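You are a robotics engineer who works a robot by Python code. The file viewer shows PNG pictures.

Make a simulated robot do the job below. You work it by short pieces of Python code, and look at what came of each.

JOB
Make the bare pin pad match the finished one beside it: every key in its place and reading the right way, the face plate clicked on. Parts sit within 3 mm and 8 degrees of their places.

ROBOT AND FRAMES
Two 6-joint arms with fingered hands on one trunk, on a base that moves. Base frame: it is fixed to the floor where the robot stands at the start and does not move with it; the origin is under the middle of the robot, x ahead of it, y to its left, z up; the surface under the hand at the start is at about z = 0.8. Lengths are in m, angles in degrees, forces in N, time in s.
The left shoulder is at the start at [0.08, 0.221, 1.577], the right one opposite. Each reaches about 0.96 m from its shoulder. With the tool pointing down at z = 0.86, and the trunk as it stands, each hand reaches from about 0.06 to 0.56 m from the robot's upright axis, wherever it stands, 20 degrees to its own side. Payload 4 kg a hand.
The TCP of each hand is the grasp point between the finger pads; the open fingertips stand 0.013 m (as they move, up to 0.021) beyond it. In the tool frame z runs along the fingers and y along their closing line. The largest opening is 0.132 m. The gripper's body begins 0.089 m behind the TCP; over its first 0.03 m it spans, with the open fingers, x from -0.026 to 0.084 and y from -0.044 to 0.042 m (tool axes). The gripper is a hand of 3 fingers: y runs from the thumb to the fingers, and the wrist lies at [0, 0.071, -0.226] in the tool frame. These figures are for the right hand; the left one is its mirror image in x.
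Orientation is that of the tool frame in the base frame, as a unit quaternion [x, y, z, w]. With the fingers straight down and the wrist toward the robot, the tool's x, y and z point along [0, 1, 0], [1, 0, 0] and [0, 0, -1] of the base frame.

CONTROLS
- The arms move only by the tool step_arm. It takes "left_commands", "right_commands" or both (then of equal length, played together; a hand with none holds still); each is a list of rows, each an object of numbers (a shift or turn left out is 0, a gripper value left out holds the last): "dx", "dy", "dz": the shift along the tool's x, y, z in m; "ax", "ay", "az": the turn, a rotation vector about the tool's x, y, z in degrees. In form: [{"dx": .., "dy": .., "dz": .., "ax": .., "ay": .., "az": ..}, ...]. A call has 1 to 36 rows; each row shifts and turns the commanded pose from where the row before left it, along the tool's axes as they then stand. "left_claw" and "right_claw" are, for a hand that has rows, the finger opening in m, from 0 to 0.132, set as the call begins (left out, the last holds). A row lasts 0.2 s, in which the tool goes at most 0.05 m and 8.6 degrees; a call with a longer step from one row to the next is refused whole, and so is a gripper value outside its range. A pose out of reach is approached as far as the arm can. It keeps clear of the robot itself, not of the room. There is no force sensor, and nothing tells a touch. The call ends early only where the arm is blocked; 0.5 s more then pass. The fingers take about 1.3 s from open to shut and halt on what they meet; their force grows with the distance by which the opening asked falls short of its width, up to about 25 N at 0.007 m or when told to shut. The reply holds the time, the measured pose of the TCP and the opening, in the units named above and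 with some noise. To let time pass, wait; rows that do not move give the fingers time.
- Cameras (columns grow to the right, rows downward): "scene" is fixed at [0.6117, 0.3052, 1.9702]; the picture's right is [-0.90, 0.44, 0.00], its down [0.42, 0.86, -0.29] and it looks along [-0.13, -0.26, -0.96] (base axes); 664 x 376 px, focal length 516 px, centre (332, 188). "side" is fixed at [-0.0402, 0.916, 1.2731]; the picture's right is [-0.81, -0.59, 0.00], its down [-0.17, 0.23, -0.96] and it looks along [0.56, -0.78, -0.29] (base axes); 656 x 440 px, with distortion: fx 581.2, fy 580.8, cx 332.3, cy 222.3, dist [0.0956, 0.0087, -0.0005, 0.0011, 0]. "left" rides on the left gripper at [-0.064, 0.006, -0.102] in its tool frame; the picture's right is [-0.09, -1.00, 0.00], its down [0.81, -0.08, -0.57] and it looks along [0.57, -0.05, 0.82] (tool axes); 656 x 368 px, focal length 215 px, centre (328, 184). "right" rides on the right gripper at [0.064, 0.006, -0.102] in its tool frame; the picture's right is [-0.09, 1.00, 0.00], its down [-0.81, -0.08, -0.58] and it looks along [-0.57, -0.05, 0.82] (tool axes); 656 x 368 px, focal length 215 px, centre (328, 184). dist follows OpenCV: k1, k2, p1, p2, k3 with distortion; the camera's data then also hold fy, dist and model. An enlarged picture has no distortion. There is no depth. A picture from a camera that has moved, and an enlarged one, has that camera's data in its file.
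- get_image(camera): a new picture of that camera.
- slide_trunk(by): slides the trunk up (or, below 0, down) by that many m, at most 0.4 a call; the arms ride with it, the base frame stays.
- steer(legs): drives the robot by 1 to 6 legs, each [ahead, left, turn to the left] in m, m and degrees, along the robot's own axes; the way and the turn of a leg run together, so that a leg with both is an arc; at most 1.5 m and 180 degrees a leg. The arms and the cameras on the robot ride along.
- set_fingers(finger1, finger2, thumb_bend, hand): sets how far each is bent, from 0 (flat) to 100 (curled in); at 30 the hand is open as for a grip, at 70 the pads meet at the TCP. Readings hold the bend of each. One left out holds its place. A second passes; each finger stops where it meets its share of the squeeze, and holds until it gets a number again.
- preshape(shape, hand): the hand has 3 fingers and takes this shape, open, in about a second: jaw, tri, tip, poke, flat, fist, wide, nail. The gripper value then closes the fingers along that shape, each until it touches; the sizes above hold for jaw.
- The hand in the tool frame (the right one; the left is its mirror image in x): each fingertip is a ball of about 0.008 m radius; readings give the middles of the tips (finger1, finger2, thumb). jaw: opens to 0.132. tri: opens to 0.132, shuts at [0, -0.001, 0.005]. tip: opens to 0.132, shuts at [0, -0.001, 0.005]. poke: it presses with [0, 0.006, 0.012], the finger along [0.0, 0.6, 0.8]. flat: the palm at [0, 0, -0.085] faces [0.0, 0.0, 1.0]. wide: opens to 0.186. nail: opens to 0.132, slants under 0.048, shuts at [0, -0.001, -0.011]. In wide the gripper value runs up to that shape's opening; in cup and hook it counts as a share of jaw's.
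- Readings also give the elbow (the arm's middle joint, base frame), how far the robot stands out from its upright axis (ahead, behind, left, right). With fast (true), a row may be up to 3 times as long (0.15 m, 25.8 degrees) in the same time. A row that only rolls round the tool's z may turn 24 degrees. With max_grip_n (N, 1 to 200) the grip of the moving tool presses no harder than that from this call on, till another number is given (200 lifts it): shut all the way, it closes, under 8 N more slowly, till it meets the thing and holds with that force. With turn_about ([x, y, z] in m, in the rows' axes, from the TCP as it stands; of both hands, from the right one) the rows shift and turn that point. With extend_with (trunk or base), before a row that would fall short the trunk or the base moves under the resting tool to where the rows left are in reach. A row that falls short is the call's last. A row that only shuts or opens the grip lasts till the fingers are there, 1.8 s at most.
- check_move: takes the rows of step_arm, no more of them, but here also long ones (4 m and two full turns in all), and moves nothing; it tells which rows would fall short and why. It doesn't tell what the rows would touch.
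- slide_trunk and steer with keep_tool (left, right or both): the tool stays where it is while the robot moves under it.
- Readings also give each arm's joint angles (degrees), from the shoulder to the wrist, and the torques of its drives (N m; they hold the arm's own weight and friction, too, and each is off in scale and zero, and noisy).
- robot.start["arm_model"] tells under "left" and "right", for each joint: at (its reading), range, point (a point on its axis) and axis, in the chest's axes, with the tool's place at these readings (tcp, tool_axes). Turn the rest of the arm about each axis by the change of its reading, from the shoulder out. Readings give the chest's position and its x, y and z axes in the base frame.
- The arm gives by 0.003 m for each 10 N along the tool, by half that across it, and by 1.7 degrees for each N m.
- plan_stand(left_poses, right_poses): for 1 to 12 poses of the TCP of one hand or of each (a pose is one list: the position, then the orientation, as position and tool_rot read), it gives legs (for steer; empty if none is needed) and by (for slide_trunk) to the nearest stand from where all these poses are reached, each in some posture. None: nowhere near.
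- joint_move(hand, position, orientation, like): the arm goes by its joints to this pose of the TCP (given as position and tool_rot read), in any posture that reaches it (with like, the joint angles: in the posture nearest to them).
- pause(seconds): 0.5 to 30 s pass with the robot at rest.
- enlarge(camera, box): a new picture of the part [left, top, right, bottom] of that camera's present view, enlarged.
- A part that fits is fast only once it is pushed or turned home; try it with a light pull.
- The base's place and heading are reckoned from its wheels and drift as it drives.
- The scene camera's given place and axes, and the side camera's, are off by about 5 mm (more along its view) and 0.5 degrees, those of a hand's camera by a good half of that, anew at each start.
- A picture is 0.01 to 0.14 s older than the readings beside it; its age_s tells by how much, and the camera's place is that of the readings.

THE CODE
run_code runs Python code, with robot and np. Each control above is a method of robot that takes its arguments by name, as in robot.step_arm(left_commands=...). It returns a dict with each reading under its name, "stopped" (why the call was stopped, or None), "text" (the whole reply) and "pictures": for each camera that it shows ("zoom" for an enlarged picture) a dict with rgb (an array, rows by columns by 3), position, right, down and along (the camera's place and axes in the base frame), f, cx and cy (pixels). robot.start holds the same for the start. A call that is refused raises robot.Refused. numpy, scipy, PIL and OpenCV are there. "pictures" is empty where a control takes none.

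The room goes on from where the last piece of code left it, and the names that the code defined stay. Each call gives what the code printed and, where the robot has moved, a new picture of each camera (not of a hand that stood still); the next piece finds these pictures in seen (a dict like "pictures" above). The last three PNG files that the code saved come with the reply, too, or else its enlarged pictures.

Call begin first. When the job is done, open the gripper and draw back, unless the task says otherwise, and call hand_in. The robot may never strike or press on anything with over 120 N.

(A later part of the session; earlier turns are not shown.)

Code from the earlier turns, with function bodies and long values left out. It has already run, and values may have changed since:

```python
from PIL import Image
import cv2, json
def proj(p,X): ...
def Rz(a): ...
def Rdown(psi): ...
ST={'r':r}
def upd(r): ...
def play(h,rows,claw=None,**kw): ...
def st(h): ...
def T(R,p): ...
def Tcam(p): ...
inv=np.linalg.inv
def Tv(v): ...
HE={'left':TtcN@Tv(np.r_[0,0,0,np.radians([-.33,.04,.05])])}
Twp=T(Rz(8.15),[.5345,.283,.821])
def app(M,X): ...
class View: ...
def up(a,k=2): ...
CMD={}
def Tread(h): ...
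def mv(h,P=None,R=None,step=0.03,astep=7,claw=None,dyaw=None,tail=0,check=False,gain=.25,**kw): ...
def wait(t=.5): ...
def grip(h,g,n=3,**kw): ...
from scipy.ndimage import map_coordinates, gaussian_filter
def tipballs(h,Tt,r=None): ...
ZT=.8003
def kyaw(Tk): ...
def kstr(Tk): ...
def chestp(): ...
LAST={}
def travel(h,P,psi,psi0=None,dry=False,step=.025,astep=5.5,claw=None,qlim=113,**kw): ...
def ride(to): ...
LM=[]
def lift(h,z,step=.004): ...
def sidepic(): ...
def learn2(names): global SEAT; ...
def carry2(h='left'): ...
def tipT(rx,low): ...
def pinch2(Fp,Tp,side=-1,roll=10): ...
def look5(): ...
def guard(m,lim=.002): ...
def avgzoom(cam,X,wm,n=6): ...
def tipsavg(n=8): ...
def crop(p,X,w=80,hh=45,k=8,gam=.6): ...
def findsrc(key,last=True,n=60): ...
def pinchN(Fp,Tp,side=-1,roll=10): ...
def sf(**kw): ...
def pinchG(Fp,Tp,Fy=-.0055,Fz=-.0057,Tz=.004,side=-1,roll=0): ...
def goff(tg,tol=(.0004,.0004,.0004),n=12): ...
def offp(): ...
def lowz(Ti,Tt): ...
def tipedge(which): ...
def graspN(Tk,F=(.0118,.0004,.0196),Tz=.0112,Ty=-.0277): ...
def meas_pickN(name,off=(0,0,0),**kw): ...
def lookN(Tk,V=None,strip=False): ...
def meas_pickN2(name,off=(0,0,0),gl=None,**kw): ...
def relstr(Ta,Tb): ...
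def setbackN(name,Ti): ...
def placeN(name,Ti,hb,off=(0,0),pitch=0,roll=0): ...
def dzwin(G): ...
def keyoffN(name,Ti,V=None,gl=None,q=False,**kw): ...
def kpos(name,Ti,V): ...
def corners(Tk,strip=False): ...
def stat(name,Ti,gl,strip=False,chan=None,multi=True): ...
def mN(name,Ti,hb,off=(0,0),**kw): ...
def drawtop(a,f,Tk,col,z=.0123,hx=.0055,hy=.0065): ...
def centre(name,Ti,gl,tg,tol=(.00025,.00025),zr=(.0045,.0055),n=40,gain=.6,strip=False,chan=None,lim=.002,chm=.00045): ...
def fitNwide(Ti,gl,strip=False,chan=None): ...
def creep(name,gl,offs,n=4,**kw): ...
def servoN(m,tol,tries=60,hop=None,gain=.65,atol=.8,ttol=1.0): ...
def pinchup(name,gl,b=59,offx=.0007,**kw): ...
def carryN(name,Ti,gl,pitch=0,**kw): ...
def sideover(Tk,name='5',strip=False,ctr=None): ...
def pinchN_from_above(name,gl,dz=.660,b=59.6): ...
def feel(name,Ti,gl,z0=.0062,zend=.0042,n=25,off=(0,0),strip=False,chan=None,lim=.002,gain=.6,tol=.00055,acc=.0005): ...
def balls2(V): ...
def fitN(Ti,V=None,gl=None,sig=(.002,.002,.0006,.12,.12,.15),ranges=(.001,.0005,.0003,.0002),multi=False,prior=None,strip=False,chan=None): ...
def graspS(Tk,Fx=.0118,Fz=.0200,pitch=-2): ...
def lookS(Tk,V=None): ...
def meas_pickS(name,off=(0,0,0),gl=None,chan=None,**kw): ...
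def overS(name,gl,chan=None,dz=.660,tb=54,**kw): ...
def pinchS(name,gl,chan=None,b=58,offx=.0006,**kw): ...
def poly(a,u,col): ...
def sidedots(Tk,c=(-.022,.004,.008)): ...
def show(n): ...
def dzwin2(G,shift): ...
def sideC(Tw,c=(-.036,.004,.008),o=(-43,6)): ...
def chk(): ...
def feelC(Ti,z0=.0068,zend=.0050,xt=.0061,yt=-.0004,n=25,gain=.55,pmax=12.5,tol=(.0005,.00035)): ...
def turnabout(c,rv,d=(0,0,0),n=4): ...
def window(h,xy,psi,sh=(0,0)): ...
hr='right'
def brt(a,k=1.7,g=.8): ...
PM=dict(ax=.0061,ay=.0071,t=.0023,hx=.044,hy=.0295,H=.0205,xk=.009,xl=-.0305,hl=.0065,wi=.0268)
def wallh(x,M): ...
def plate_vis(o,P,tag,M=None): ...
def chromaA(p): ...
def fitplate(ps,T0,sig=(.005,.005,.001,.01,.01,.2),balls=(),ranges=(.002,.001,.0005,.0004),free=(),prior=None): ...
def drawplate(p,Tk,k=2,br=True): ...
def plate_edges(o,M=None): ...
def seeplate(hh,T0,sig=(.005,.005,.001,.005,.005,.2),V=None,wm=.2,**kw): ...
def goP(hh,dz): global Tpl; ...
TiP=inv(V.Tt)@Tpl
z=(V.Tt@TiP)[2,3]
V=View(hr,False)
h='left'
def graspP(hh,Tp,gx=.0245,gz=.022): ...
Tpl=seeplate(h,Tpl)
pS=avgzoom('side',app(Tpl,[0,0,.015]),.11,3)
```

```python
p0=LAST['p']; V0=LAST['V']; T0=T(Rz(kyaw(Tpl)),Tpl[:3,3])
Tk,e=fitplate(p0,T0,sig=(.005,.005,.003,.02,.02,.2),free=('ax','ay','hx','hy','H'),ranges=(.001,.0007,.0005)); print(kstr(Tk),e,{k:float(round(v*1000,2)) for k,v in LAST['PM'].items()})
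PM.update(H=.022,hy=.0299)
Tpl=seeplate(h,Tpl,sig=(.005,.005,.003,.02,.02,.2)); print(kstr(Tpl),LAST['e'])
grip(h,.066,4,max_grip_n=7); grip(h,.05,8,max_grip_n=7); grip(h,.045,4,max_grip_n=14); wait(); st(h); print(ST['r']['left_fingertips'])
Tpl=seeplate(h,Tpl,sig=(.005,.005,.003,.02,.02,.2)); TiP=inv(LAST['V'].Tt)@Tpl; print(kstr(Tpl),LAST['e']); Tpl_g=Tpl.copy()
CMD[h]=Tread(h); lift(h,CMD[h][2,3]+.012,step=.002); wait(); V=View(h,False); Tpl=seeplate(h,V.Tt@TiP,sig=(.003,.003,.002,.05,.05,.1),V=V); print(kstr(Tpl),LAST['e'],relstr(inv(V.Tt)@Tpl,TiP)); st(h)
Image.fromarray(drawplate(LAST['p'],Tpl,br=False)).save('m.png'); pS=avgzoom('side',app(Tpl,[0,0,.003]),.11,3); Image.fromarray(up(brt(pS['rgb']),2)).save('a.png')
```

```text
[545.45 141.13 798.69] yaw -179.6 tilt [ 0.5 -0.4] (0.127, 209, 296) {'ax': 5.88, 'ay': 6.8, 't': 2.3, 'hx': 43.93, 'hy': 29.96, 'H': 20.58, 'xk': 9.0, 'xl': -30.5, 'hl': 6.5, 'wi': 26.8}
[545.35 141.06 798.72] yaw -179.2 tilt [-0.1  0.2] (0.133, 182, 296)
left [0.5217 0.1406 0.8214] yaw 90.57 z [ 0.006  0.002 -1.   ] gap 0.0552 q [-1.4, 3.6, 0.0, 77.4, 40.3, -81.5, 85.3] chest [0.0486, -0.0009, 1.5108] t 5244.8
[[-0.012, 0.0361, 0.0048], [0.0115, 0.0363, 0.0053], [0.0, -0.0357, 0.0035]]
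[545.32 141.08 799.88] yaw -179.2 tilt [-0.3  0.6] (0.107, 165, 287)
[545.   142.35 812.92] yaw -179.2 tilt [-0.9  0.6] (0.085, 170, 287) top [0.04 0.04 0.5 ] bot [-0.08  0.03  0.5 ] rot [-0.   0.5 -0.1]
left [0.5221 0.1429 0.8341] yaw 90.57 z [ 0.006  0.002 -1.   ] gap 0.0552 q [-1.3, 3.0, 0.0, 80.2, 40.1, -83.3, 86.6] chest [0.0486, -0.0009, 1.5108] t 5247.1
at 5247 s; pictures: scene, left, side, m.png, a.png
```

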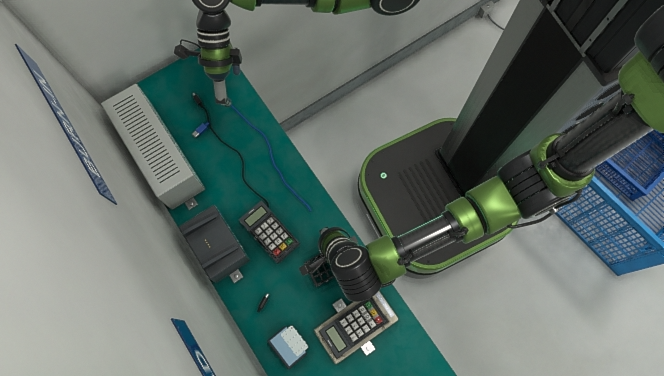

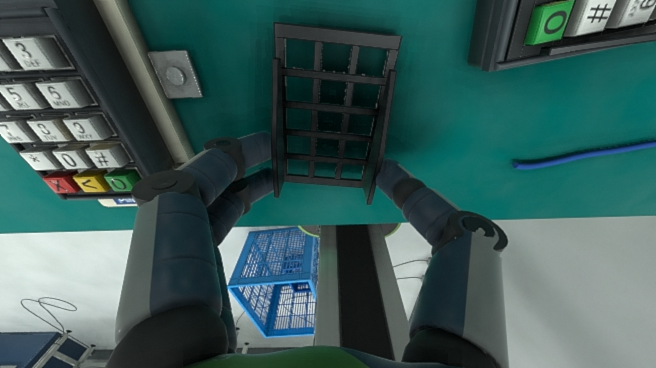

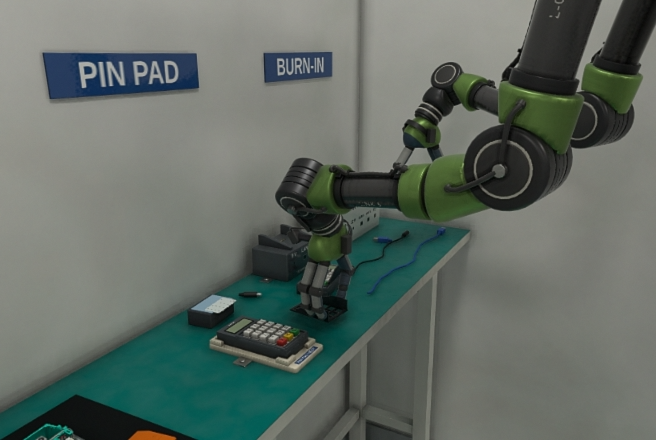

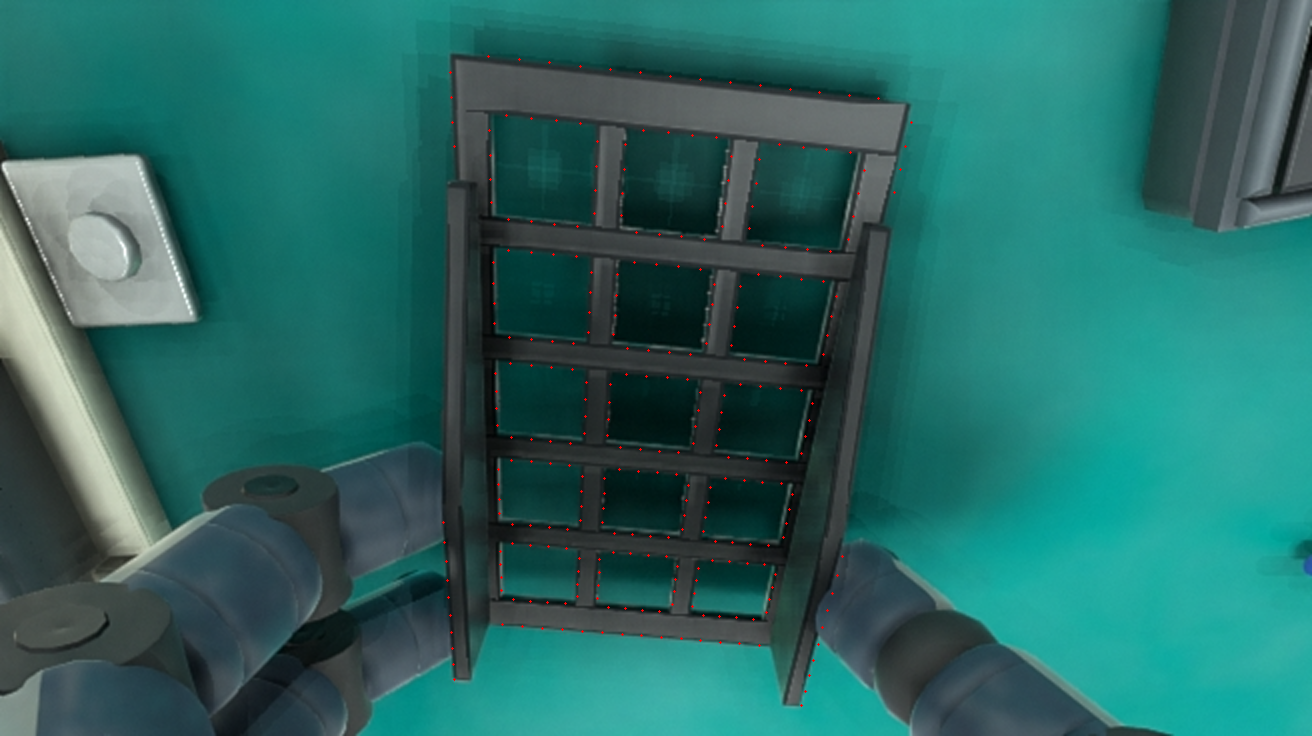

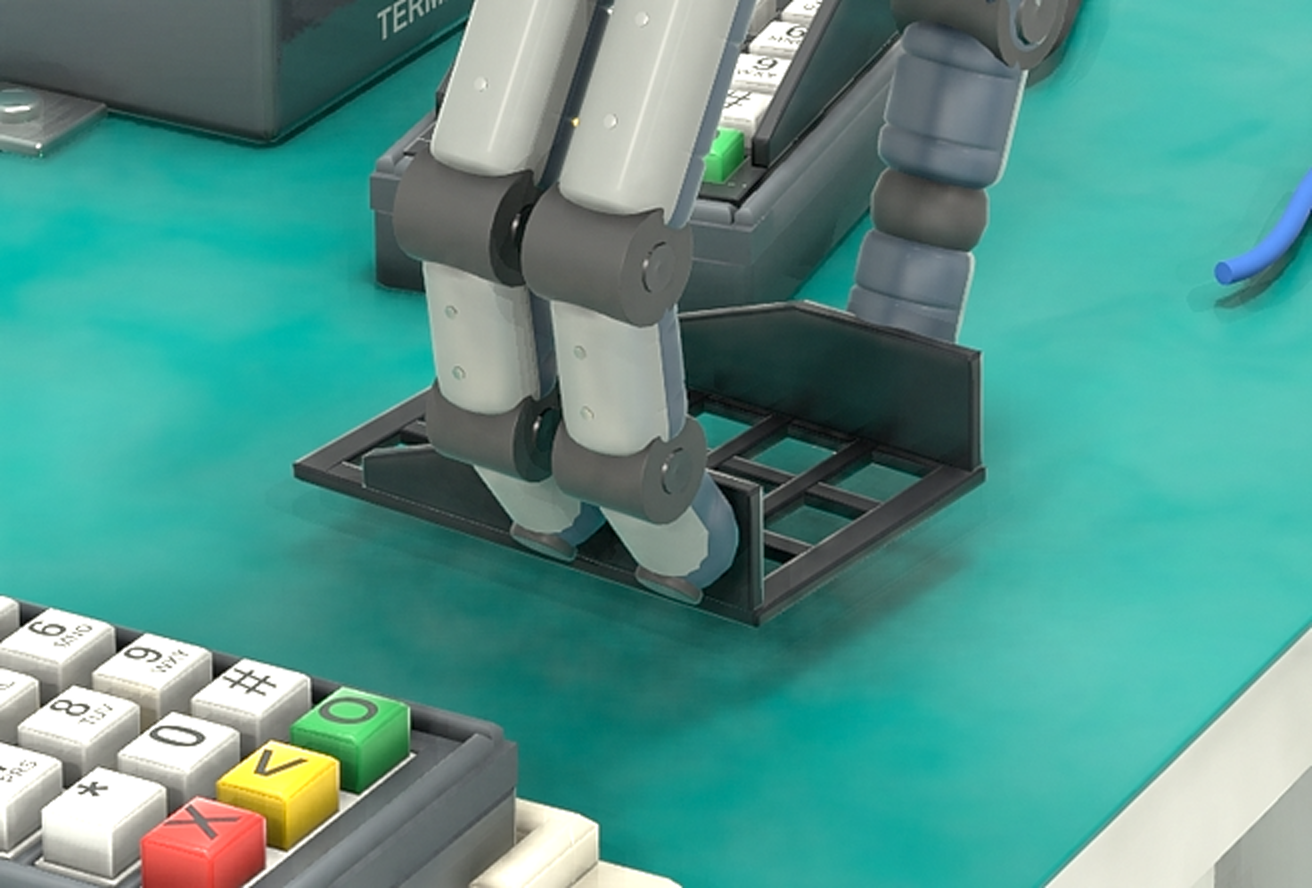

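```python
TiP=inv(V.Tt)@Tpl
ride(1.578); wait(); CMD[h]=Tread(h); lift(h,.876,step=.008); wait(); print(window(h,(.53,.15),0),window(h,(.56,.286),-82))
travel(h,[.535,.15,.876],0,astep=4); travel(h,[.56,.15,.876],-82,astep=4); wait(); st(h)
def inhandP(Ti,V=None,sig=(.003,.003,.002,.05,.05,.1),**kw):
    V=V or View(h,False); Tw=V.Tt@Ti; ps=[V.z(app(Tw,[x,0,.003]),.115) for x in(-.024,.02)]
    Tk,e=fitplate(ps,Tw,sig=sig,balls=tipballs(h,V.Tt),**kw); LAST.update(V=V,ps=ps,e=e,Tk=Tk); return inv(V.Tt)@Tk
T2=inhandP(TiP); print(relstr(T2,TiP),LAST['e'],kstr(LAST['Tk']))
T3=inhandP(T2,free=('ax','ay','hx','hy','H'),ranges=(.0007,.0005)); print(relstr(T3,TiP),LAST['e'],kstr(LAST['Tk']),{k:float(round(v*1000,2)) for k,v in LAST['PM'].items()})
PM0=dict(PM); PM.update(LAST['PM'])
Image.fromarray(drawplate(LAST['ps'][0],LAST['Tk'],br=False)).save('m.png'); Image.fromarray(drawplate(LAST['ps'][1],LAST['Tk'],br=False)).save('a.png')
```

```text
(0.7, 0.75) (0.48, 0.78)
left [0.5614 0.1497 0.8766] yaw -81.74 z [-0.0041  0.0017 -1.    ] gap 0.0552 q [-17.6, 16.9, 0.0, 57.8, -35.5, -94.0, -60.5] chest [0.0476, -0.0011, 1.5769] t 5261.2
top [-0.24  0.02 -1.81] bot [ 0.42  0.07 -1.79] rot [ 0.2 -3.1  0. ] (0.1, 246, 349) [538.03 147.26 853.83] yaw 8.4 tilt [-2.2 -1.4]
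top [-0.73 -0.04 -1.37] bot [ 0.1   0.04 -1.34] rot [ 0.3 -3.9  0.1] (0.109, 246, 344) [537.72 147.18 854.29] yaw 8.5 tilt [-3.  -1.6] {'ax': 5.88, 'ay': 7.01, 't': 2.3, 'hx': 43.77, 'hy': 30.15, 'H': 20.42, 'xk': 9.0, 'xl': -30.5, 'hl': 6.5, 'wi': 26.8}
at 5261 s; pictures: scene, right, left, side, m.png, a.png
```

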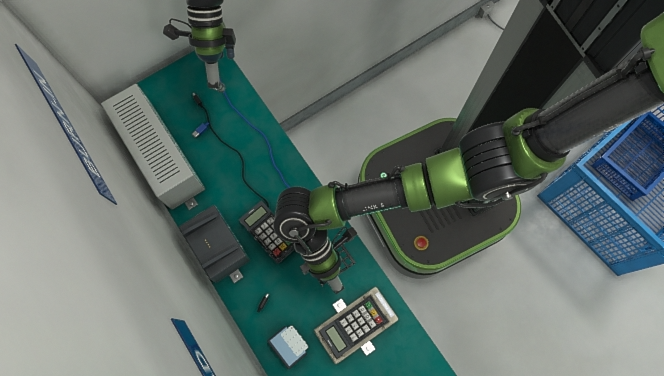

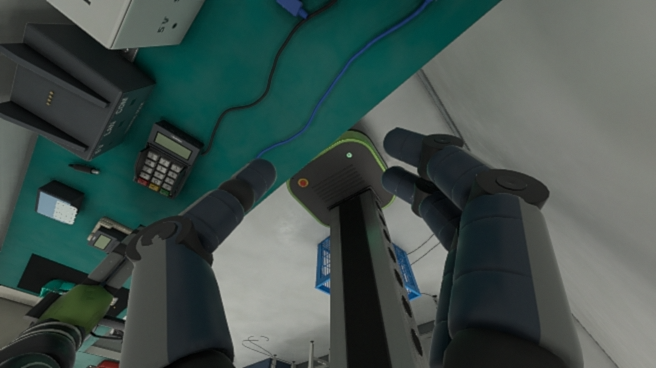

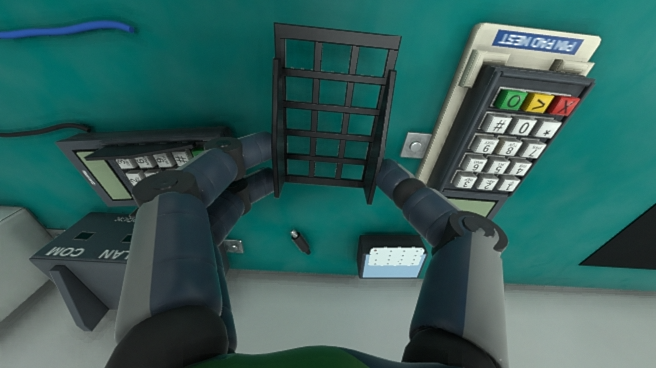

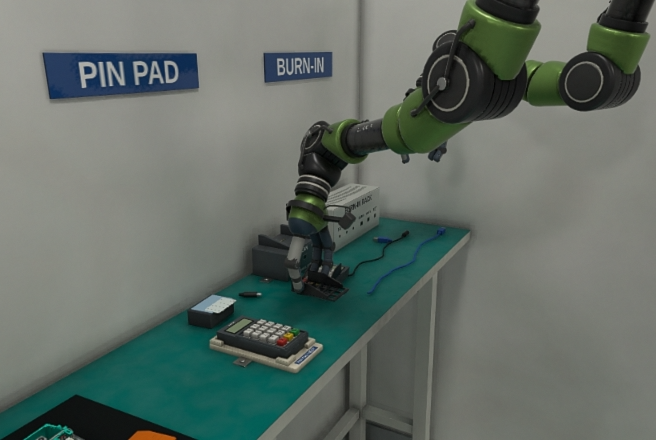

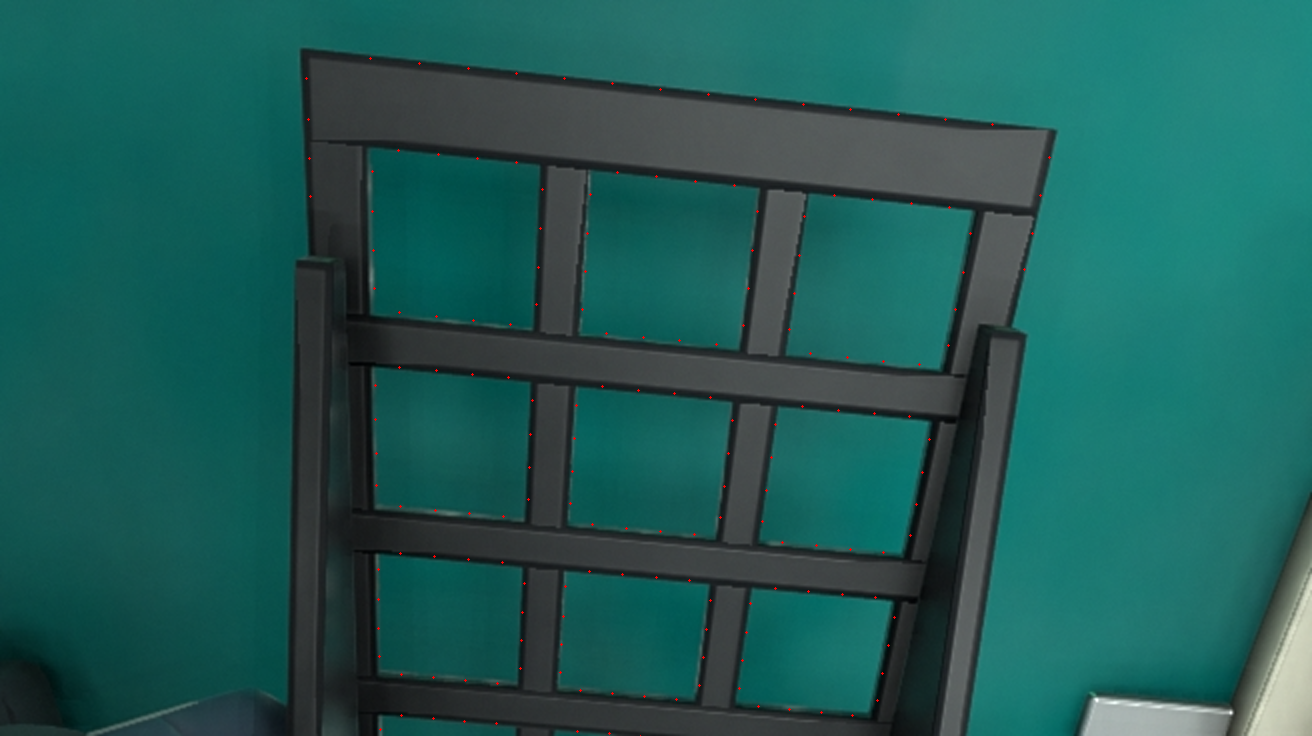

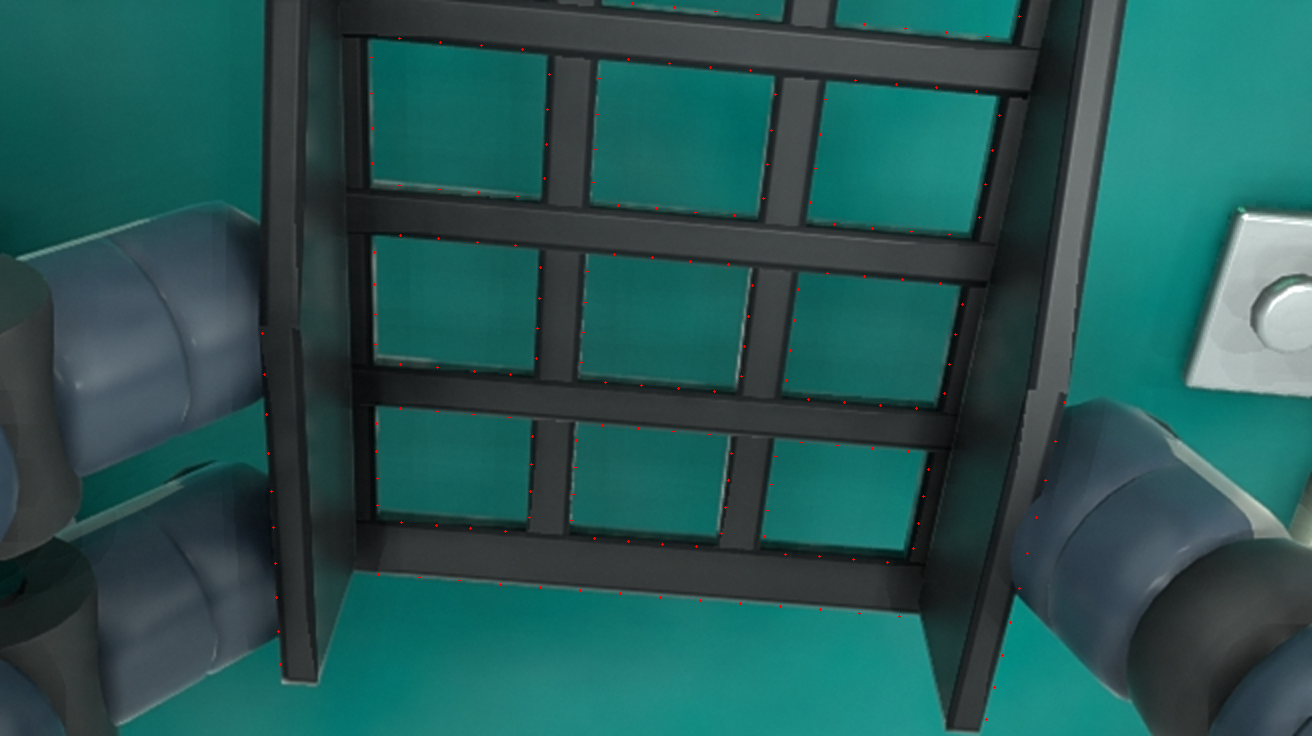

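```python
_pv=plate_vis
def plate_vis(o,P,tag,M=None):
    ok=_pv(o,P,tag,M); _,N,_=plate_edges(o,M); d=o-P; s=(d*N).sum(1)/d[:,2]
    return ok&(s<.07)&(tag<4)
PM.update(PM0); Tg_=T(Rz(kyaw(Tpl_g)),np.r_[Tpl_g[:2,3],ZT-.0005]); TiL=TiP@inv(Tpl_g)@Tg_
for i in range(2):
    T3=inhandP(TiL,free=('ax','ay','hx','hy'),ranges=(.0015,.001,.0007,.0005),sig=(.003,.003,.003,.05,.05,.1)); print(relstr(T3,TiL),LAST['e'],kstr(LAST['Tk']),{k:float(round(v*1000,2)) for k,v in LAST['PM'].items()})
PM.update(LAST['PM'])
Image.fromarray(drawplate(LAST['ps'][0],LAST['Tk'],br=False)).save('m.png'); Image.fromarray(drawplate(LAST['ps'][1],LAST['Tk'],br=False)).save('a.png')
print(np.round(app(inv(T3),np.array(ST['r']['left_fingertips']))*1000,1))
```

```text
top [-0.6  -0.08 -0.9 ] bot [ 0.07  0.   -0.88] rot [ 0.4 -3.2  0.1] (0.061, 166, 186) [537.71 147.13 854.67] yaw 8.6 tilt [-2.6 -1. ] {'ax': 5.99, 'ay': 7.05, 't': 2.3, 'hx': 43.73, 'hy': 30.11, 'H': 22.0, 'xk': 9.0, 'xl': -30.5, 'hl': 6.5, 'wi': 26.8}
top [-0.61 -0.08 -0.9 ] bot [ 0.07  0.   -0.88] rot [ 0.4 -3.2  0.1] (0.062, 166, 186) [537.71 147.13 854.67] yaw 8.6 tilt [-2.6 -1. ] {'ax': 5.99, 'ay': 7.05, 't': 2.3, 'hx': 43.72, 'hy': 30.11, 'H': 22.0, 'xk': 9.0, 'xl': -30.5, 'hl': 6.5, 'wi': 26.8}
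[[ 11.8 -36.4  16.3]
 [ 35.2 -36.7  14.6]
 [ 24.3  35.4  16.4]]
at 5261 s; pictures: m.png, a.png
```

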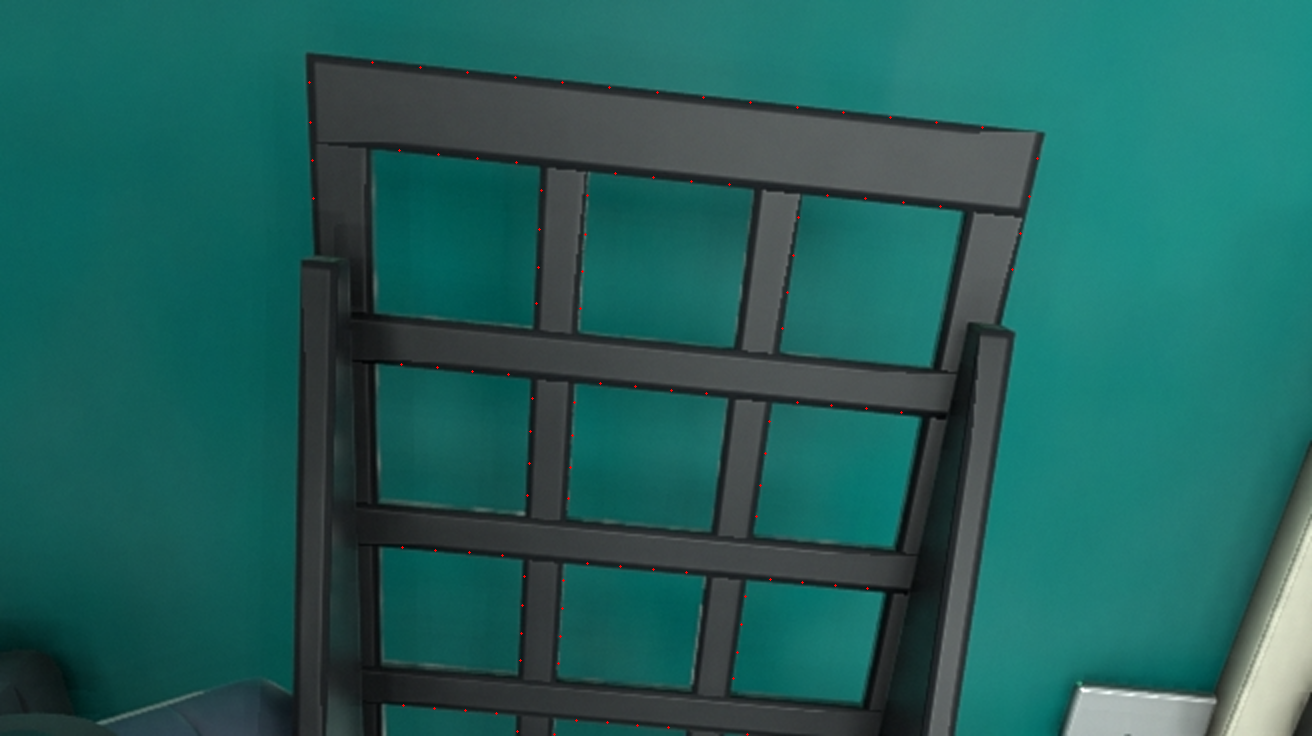

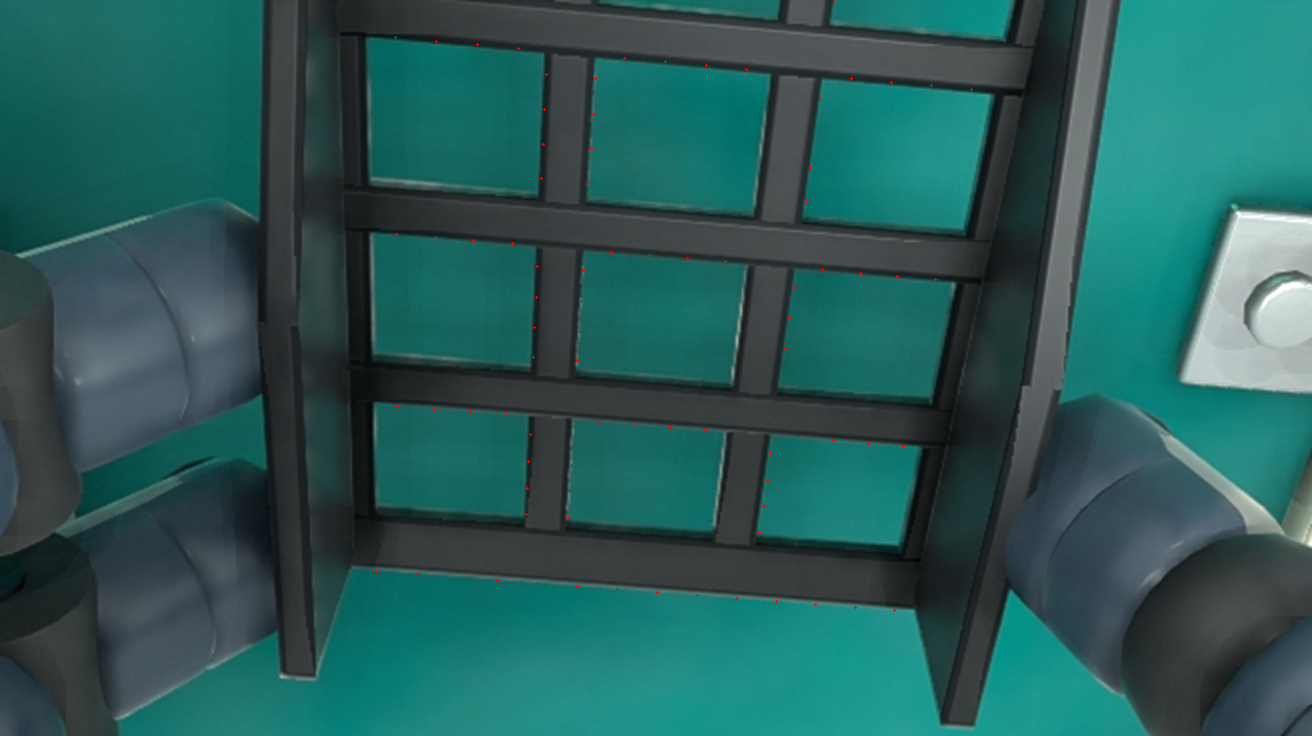

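```python
Tk,e=fitplate(p0,T(Rz(-179.2),[.5454,.141,.7995]),sig=(.003,.003,.003,.05,.05,.1),ranges=(.0015,.001,.0007,.0005)); print('on table',kstr(Tk),e, 'in hand',relstr(inv(V0.Tt)@Tk,TiL))
V=View(h,False); p=V.z(app(V.Tt@TiL,[-.008,0,.005]),.2); Tk,e=fitplate(p,V.Tt@TiL,sig=(.003,.003,.003,.05,.05,.1),ranges=(.0015,.001,.0007,.0005)); print('now',kstr(Tk),e,relstr(inv(V.Tt)@Tk,TiL))
pS=avgzoom('side',app(V.Tt@TiL,[0,0,.003]),.11,4); a=up(brt(pS['rgb']),2).copy()
def box(a,p,Tk,col,k=2,o=(0,0)):
    for z in (0,): poly(a,proj(p,app(Tk,np.array([[-1,-1,0],[-1,1,0],[1,1,0],[1,-1,0]])*[.044,.0297,0]+[0,0,z]))*k+np.array(o),col)
box(a,pS,V.Tt@TiL,(255,0,0)); box(a,pS,V.Tt@T3,(255,255,0)); Image.fromarray(a).save('a.png')
```

```text
on table [545.61 141.05 799.68] yaw -179.4 tilt [-0.1  0.1] (0.099, 133, 156) in hand top [-0.18 -0.04 -0.72] bot [-0.09 -0.   -0.72] rot [ 0.2 -0.4 -0.2]
now [537.76 147.16 854.32] yaw 8.6 tilt [-3.6 -1. ] (0.112, 120, 168) top [-0.75 -0.02 -1.26] bot [ 0.12  0.02 -1.23] rot [ 0.2 -4.1  0.1]
at 5261 s; pictures: a.png
```

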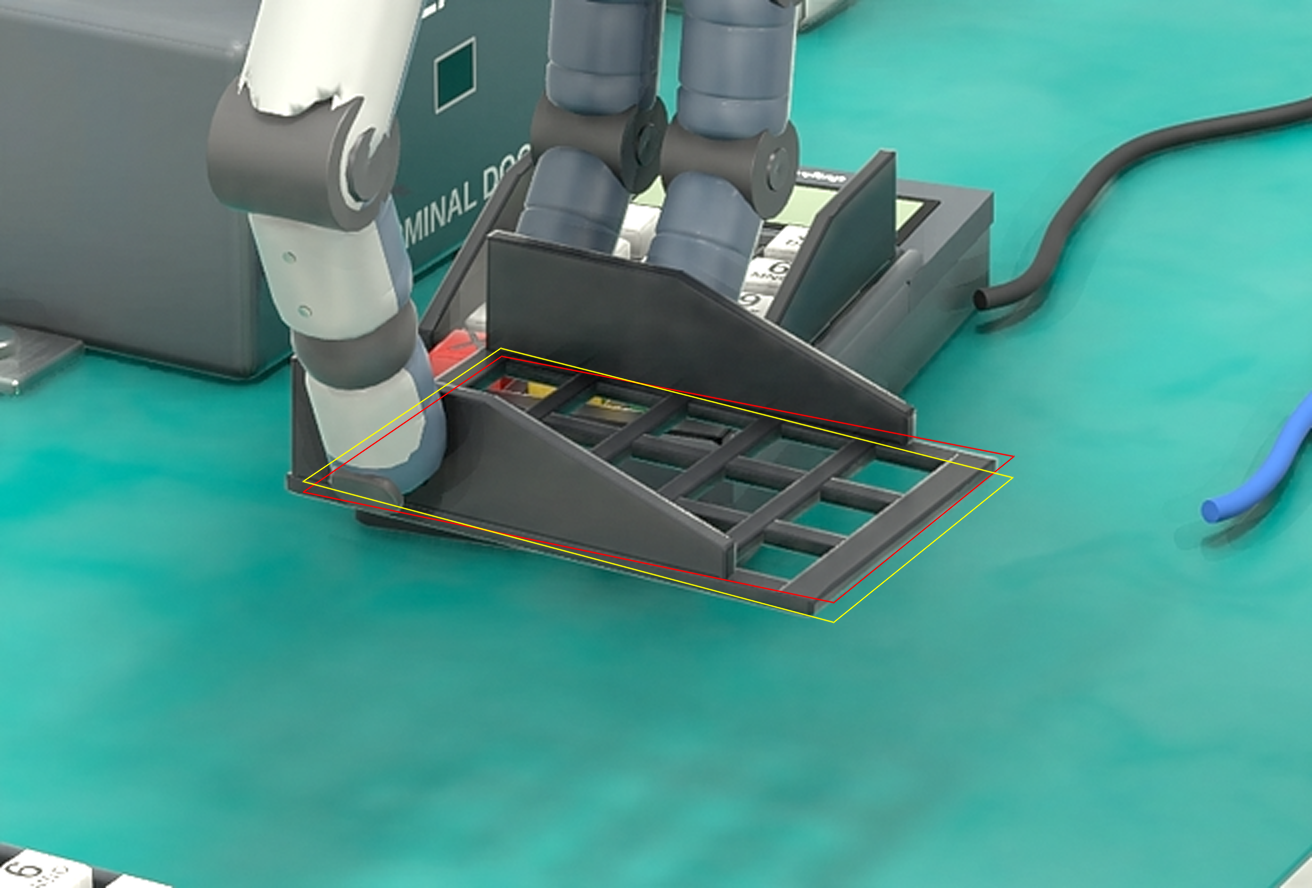

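```python
pl=LAST['p']
def same(p,q):
    s=q['f']/p['f']; M=np.array([[s,0,q['cx']-.5-s*(p['cx']-.5)],[0,s,q['cy']-.5-s*(p['cy']-.5)]]); return cv2.warpAffine(np.ascontiguousarray(p['rgb']).astype(np.uint8),M,q['rgb'].shape[1::-1],flags=cv2.INTER_CUBIC)
A=same(pl,p)[...,0].astype(float); B=p['rgb'][...,0].astype(float); C=np.stack([A/A.mean(),B/B.mean(),B/B.mean()],-1)*70
Image.fromarray(up(np.clip(C,0,255).astype(np.uint8)[:,150:520],3)).save('a.png')
Tt=Tcam(pl)@inv(HE[h]); Tk,e=fitplate(pl,Tt@TiL,sig=(.003,.003,.003,.05,.05,.1),ranges=(.0015,.001,.0007,.0005)); print('after lift',e,relstr(inv(Tt)@Tk,TiL)); print(ST['r']['left_fingertips'])
```

```text
after lift (0.096, 111, 156) top [-0.22 -0.3   1.16] bot [-0.35 -0.16  1.16] rot [0.7 0.6 0.1]
[[-0.012, 0.0361, 0.0048], [0.0115, 0.0363, 0.0053], [0.0, -0.0357, 0.0035]]
at 5261 s; pictures: a.png
```

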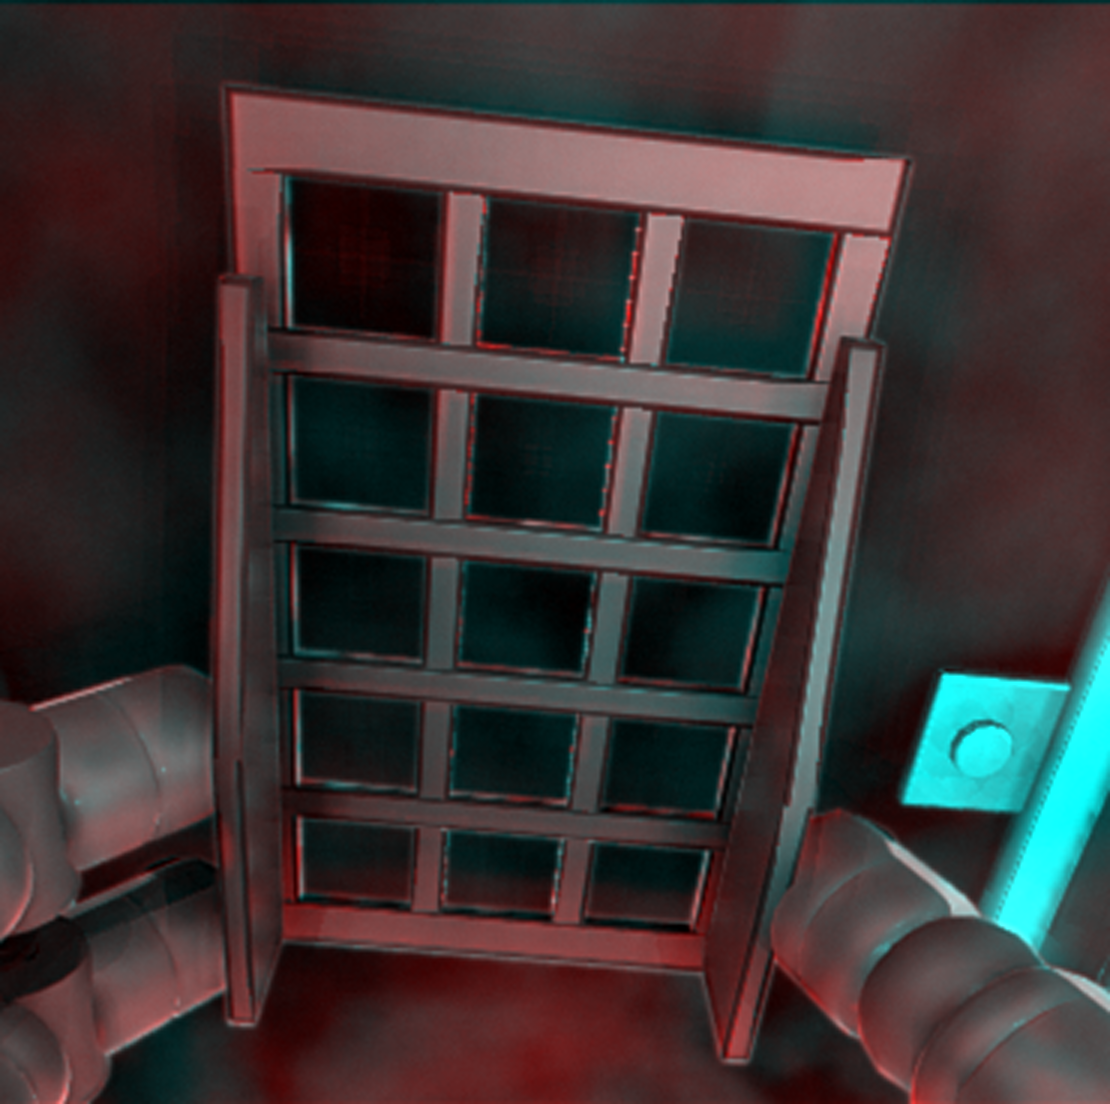

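```python
from scipy.optimize import least_squares
Tp0=T(Rz(-179.4),[.54561,.14105,.7997])
FP=[[a*.0438,b*.0298,.0023] for a in(-1,) for b in(-1,1)]+[[.043,b*.0285,.0208] for b in(-1,1)]+[[-.0305,b*.0285,.0065] for b in(-1,1)]+[[.009,b*.0285,.0208] for b in(-1,1)]+[[x,y,.0023] for x in(-.039,-.024,-.008,.008,.024,.039) for y in(-.009,.009,-.024,.024)]+[[.044,b*.026,.0023] for b in(-1,1)]
FP=np.array(FP)
def track(pa,Ta,pb,Tb,P,w=9,rg=7):
    A=np.sqrt(pa['rgb'][...,0].astype(np.float32)+5); B=np.sqrt(pb['rgb'][...,0].astype(np.float32)+5); out=[]
    hp=lambda a:(gaussian_filter(a,.6)-gaussian_filter(a,3)).astype(np.float32); A,B=hp(A),hp(B); s=pb['f']/pa['f']
    for X in P:
        ua=proj(pa,app(Ta,X))[0]-.5; ub=proj(pb,app(Tb,X))[0]-.5; k=4
        g=np.arange(-w*k,w*k+1)/k; t=cv2.remap(A,*[m.astype(np.float32) for m in np.meshgrid(ua[0]+g/s,ua[1]+g/s)],cv2.INTER_CUBIC)
        g=np.arange(-(w+rg)*k,(w+rg)*k+1)/k; im=cv2.remap(B,*[m.astype(np.float32) for m in np.meshgrid(ub[0]+g,ub[1]+g)],cv2.INTER_CUBIC)
        R=cv2.matchTemplate(im,t,cv2.TM_CCOEFF_NORMED); j,i=np.unravel_index(R.argmax(),R.shape); out.append([*(ub+.5+(np.array([i,j])/k-rg)),R.max()])
    return np.array(out)
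def pnp(pb,Tb,P,U,sig=(.003,.003,.003,.1,.1,.1)):
    f=lambda x:np.r_[(proj(pb,app(Tb@Tv(x),P))-U).ravel()/.25,x/np.array(sig)]
    q=least_squares(f,np.zeros(6),x_scale=[1e-3]*3+[.03]*3,loss='cauchy',f_scale=1.5); return Tb@Tv(q.x),np.round(np.median(np.abs(q.fun[:-6]))*.25,3)
Ti00=inv(V0.Tt)@Tp0
for nm,pb in (('lift',pl),('now',p)):
    Tt=Tcam(pb)@inv(HE[h]); U=track(p0,Tp0,pb,Tt@TiL,FP); ok=U[:,2]>.55; Tk,e=pnp(pb,Tt@TiL,FP[ok],U[ok,:2]); print(nm,ok.sum(),e,'vs table',relstr(inv(Tt)@Tk,Ti00),'| vs TiL',relstr(inv(Tt)@Tk,TiL),kstr(Tk))
    if nm=='lift': TiT=inv(Tt)@Tk
```

```text
lift 34 0.128 vs table top [-0.04 -0.24  0.93] bot [-0.   -0.16  0.93] rot [ 0.4 -0.2  0.1] | vs TiL top [-0.26 -0.24  0.23] bot [-0.11 -0.16  0.23] rot [ 0.4 -0.7 -0. ] [545.1  142.51 813.07] yaw -179.2 tilt [0.1 0.4]
now 33 0.232 vs table top [-0.09 -0.02  0.69] bot [ 0.07 -0.04  0.69] rot [-0.1 -0.8  0.1] | vs TiL top [-0.32 -0.02 -0.01] bot [-0.03 -0.04 -0.01] rot [-0.1 -1.3 -0. ] [537.62 147.07 855.55] yaw 8.5 tilt [-0.9 -0.3]
at 5261 s; pictures: none, as the robot has not moved
```

```python
TiP=TiT@Tv(np.r_[0,0,-.0001,np.radians(-.2),np.radians(-.5),0]); DOTS=[]
def placeP(hb,off=(0,0),dyaw=0): return Twp@T(Rz(dyaw),[off[0],off[1],hb])@inv(TiP)
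G=placeP(.035); CMD[h]=Tread(h); mv(h,G[:3,3],G[:3,:3],step=.015,gain=0,check=True); wait(); ride(1.535+.0) if False else None
CMD[h]=Tread(h); lift(h,CMD[h][2,3]-.012,step=.004); wait()
V=View(h); print(V.n,V.err,V.tag); print(kstr(inv(Twp)@V.Tt@TiP)); st(h)
def lookP(V,Tk=None):
    p=V.z(app(Twp,[-.004,0,.012]),.17); a=up(brt(p['rgb'],1.2),2).copy(); Image.fromarray(a).save('m.png')
    pS=avgzoom('side',app(Twp,[0,0,.018]),.11,4); Image.fromarray(up(brt(pS['rgb'],1.5),2)).save('a.png'); LAST.update(p=p,pS=pS)
lookP(V)
```

```text
(0, 4) 0.081 ['L0', 'L1', 'L11', 'L12']
[ 0.12 -0.02 22.08] yaw -0.1 tilt [-0.5 -0. ]
left [0.5572 0.2862 0.8627] yaw -82.20 z [-0.0096 -0.0067 -0.9999] gap 0.0552 q [-0.5, 13.4, 0.0, 60.6, -39.5, -83.2, -73.7] chest [0.0477, -0.0006, 1.5769] t 5265.9
at 5266 s; pictures: scene, left, side, m.png, a.png
```

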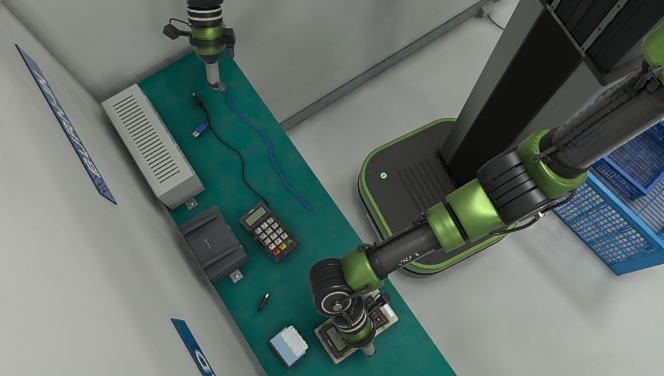

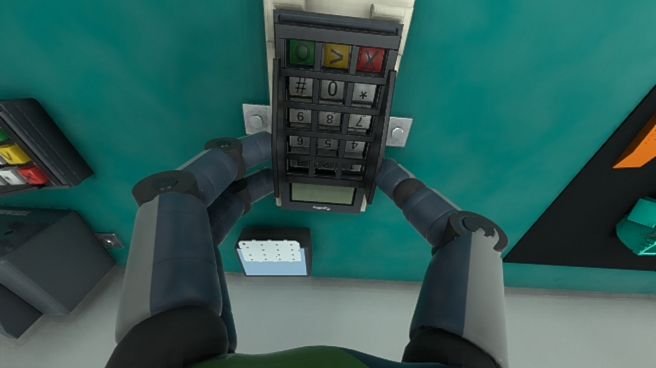

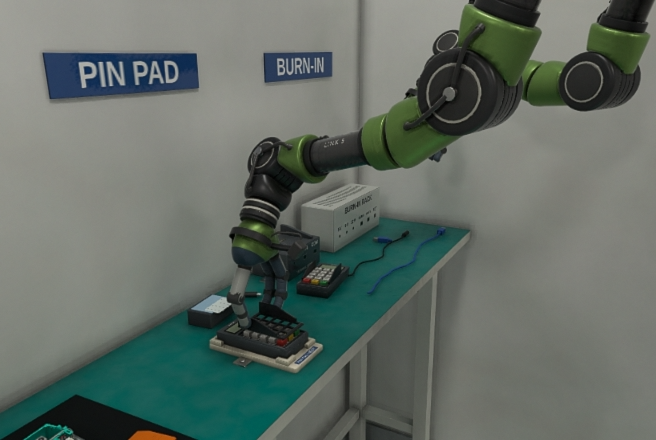

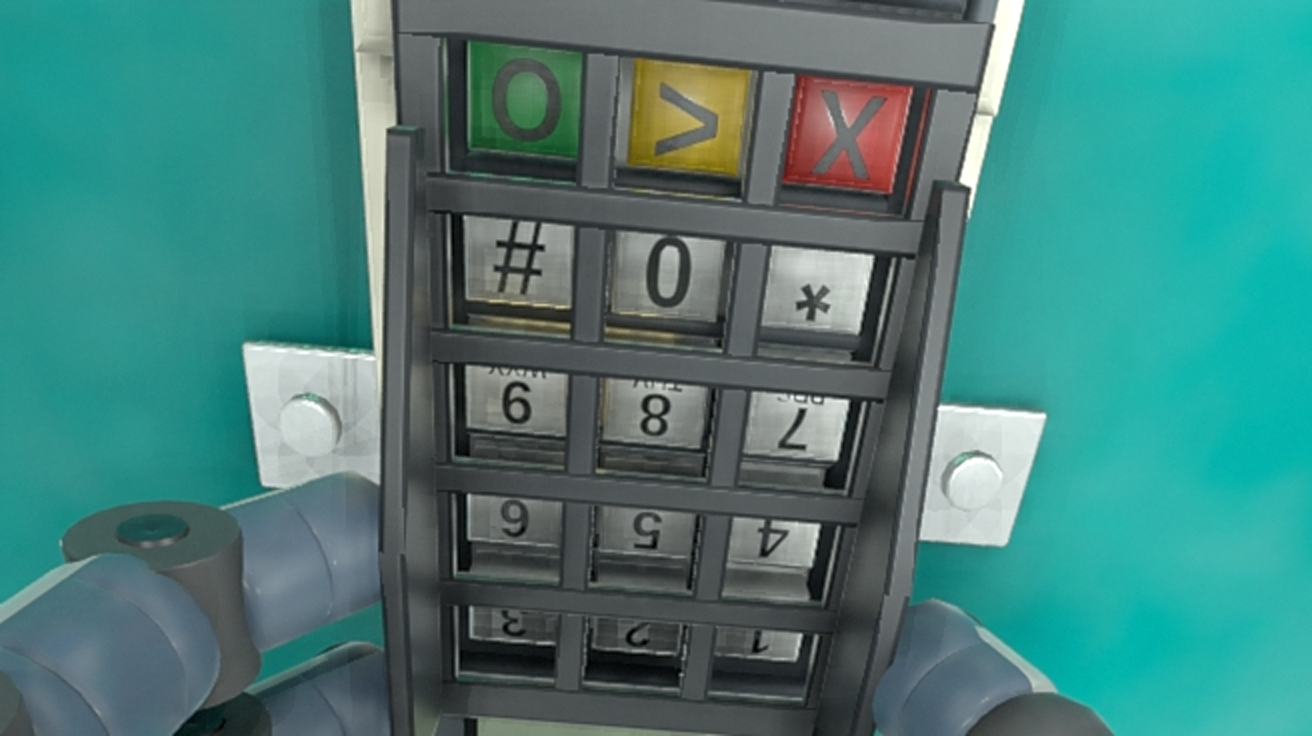

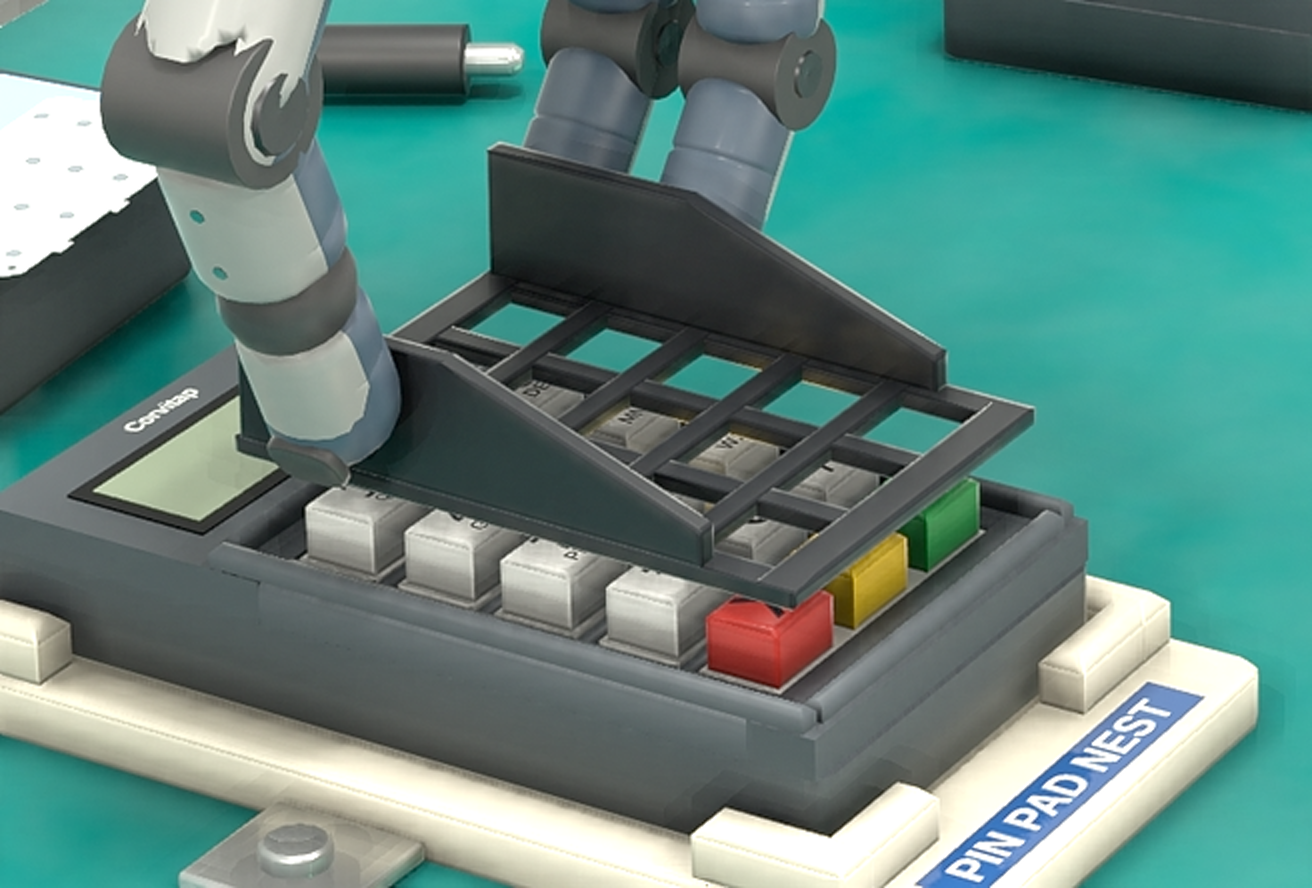

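```python
show('match'); LM_all=list(LM)
def cropL(L,x0,x1,hy=.0048):
    t=L['t']; res=1.5e-4; i0=int(round((L['hx']-x1)/res)); n=int(round((x1-x0)/res)); j0=int(round((L['hy']-hy)/res)); m=t.shape[1]-2*j0
    hx2=(n-1)*res/2; top=L['hx']-i0*res; M=dict(L); M.update(t=np.ascontiguousarray(t[i0:i0+n,j0:j0+m]),hx=hx2,hy=L['hy']-j0*res,c=L['c']+[top-hx2,0,0]); return M
LM[:]=[L for L in LM_all[:5]]+[cropL(L,-.0022 if L['c'][0]>-.01 else -.0036,.0046) for L in LM_all if 'key' in L]
CMD[h]=Tread(h); lift(h,CMD[h][2,3]-.0055,step=.002); wait()
V=View(h); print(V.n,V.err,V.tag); print(kstr(inv(Twp)@V.Tt@TiP)); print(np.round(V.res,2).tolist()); st(h); lookP(V)
```

```text
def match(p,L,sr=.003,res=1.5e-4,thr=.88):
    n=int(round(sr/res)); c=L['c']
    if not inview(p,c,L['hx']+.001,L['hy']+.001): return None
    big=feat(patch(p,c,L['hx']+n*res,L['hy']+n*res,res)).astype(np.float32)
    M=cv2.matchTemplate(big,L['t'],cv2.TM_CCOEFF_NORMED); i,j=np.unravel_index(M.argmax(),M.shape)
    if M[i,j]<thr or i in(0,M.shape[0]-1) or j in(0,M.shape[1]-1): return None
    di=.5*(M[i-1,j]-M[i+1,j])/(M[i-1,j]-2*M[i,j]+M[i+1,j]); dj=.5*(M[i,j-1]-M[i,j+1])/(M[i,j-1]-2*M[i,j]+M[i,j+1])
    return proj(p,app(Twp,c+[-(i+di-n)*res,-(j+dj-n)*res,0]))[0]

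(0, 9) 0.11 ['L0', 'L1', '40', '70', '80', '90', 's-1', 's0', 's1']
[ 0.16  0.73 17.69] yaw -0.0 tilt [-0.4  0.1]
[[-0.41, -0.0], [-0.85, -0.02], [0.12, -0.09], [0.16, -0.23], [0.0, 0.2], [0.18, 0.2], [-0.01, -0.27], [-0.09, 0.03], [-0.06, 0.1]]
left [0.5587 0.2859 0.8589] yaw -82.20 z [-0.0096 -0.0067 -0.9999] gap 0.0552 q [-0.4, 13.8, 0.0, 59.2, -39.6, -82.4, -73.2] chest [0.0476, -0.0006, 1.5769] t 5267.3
at 5267 s; pictures: scene, left, side, m.png, a.png
```

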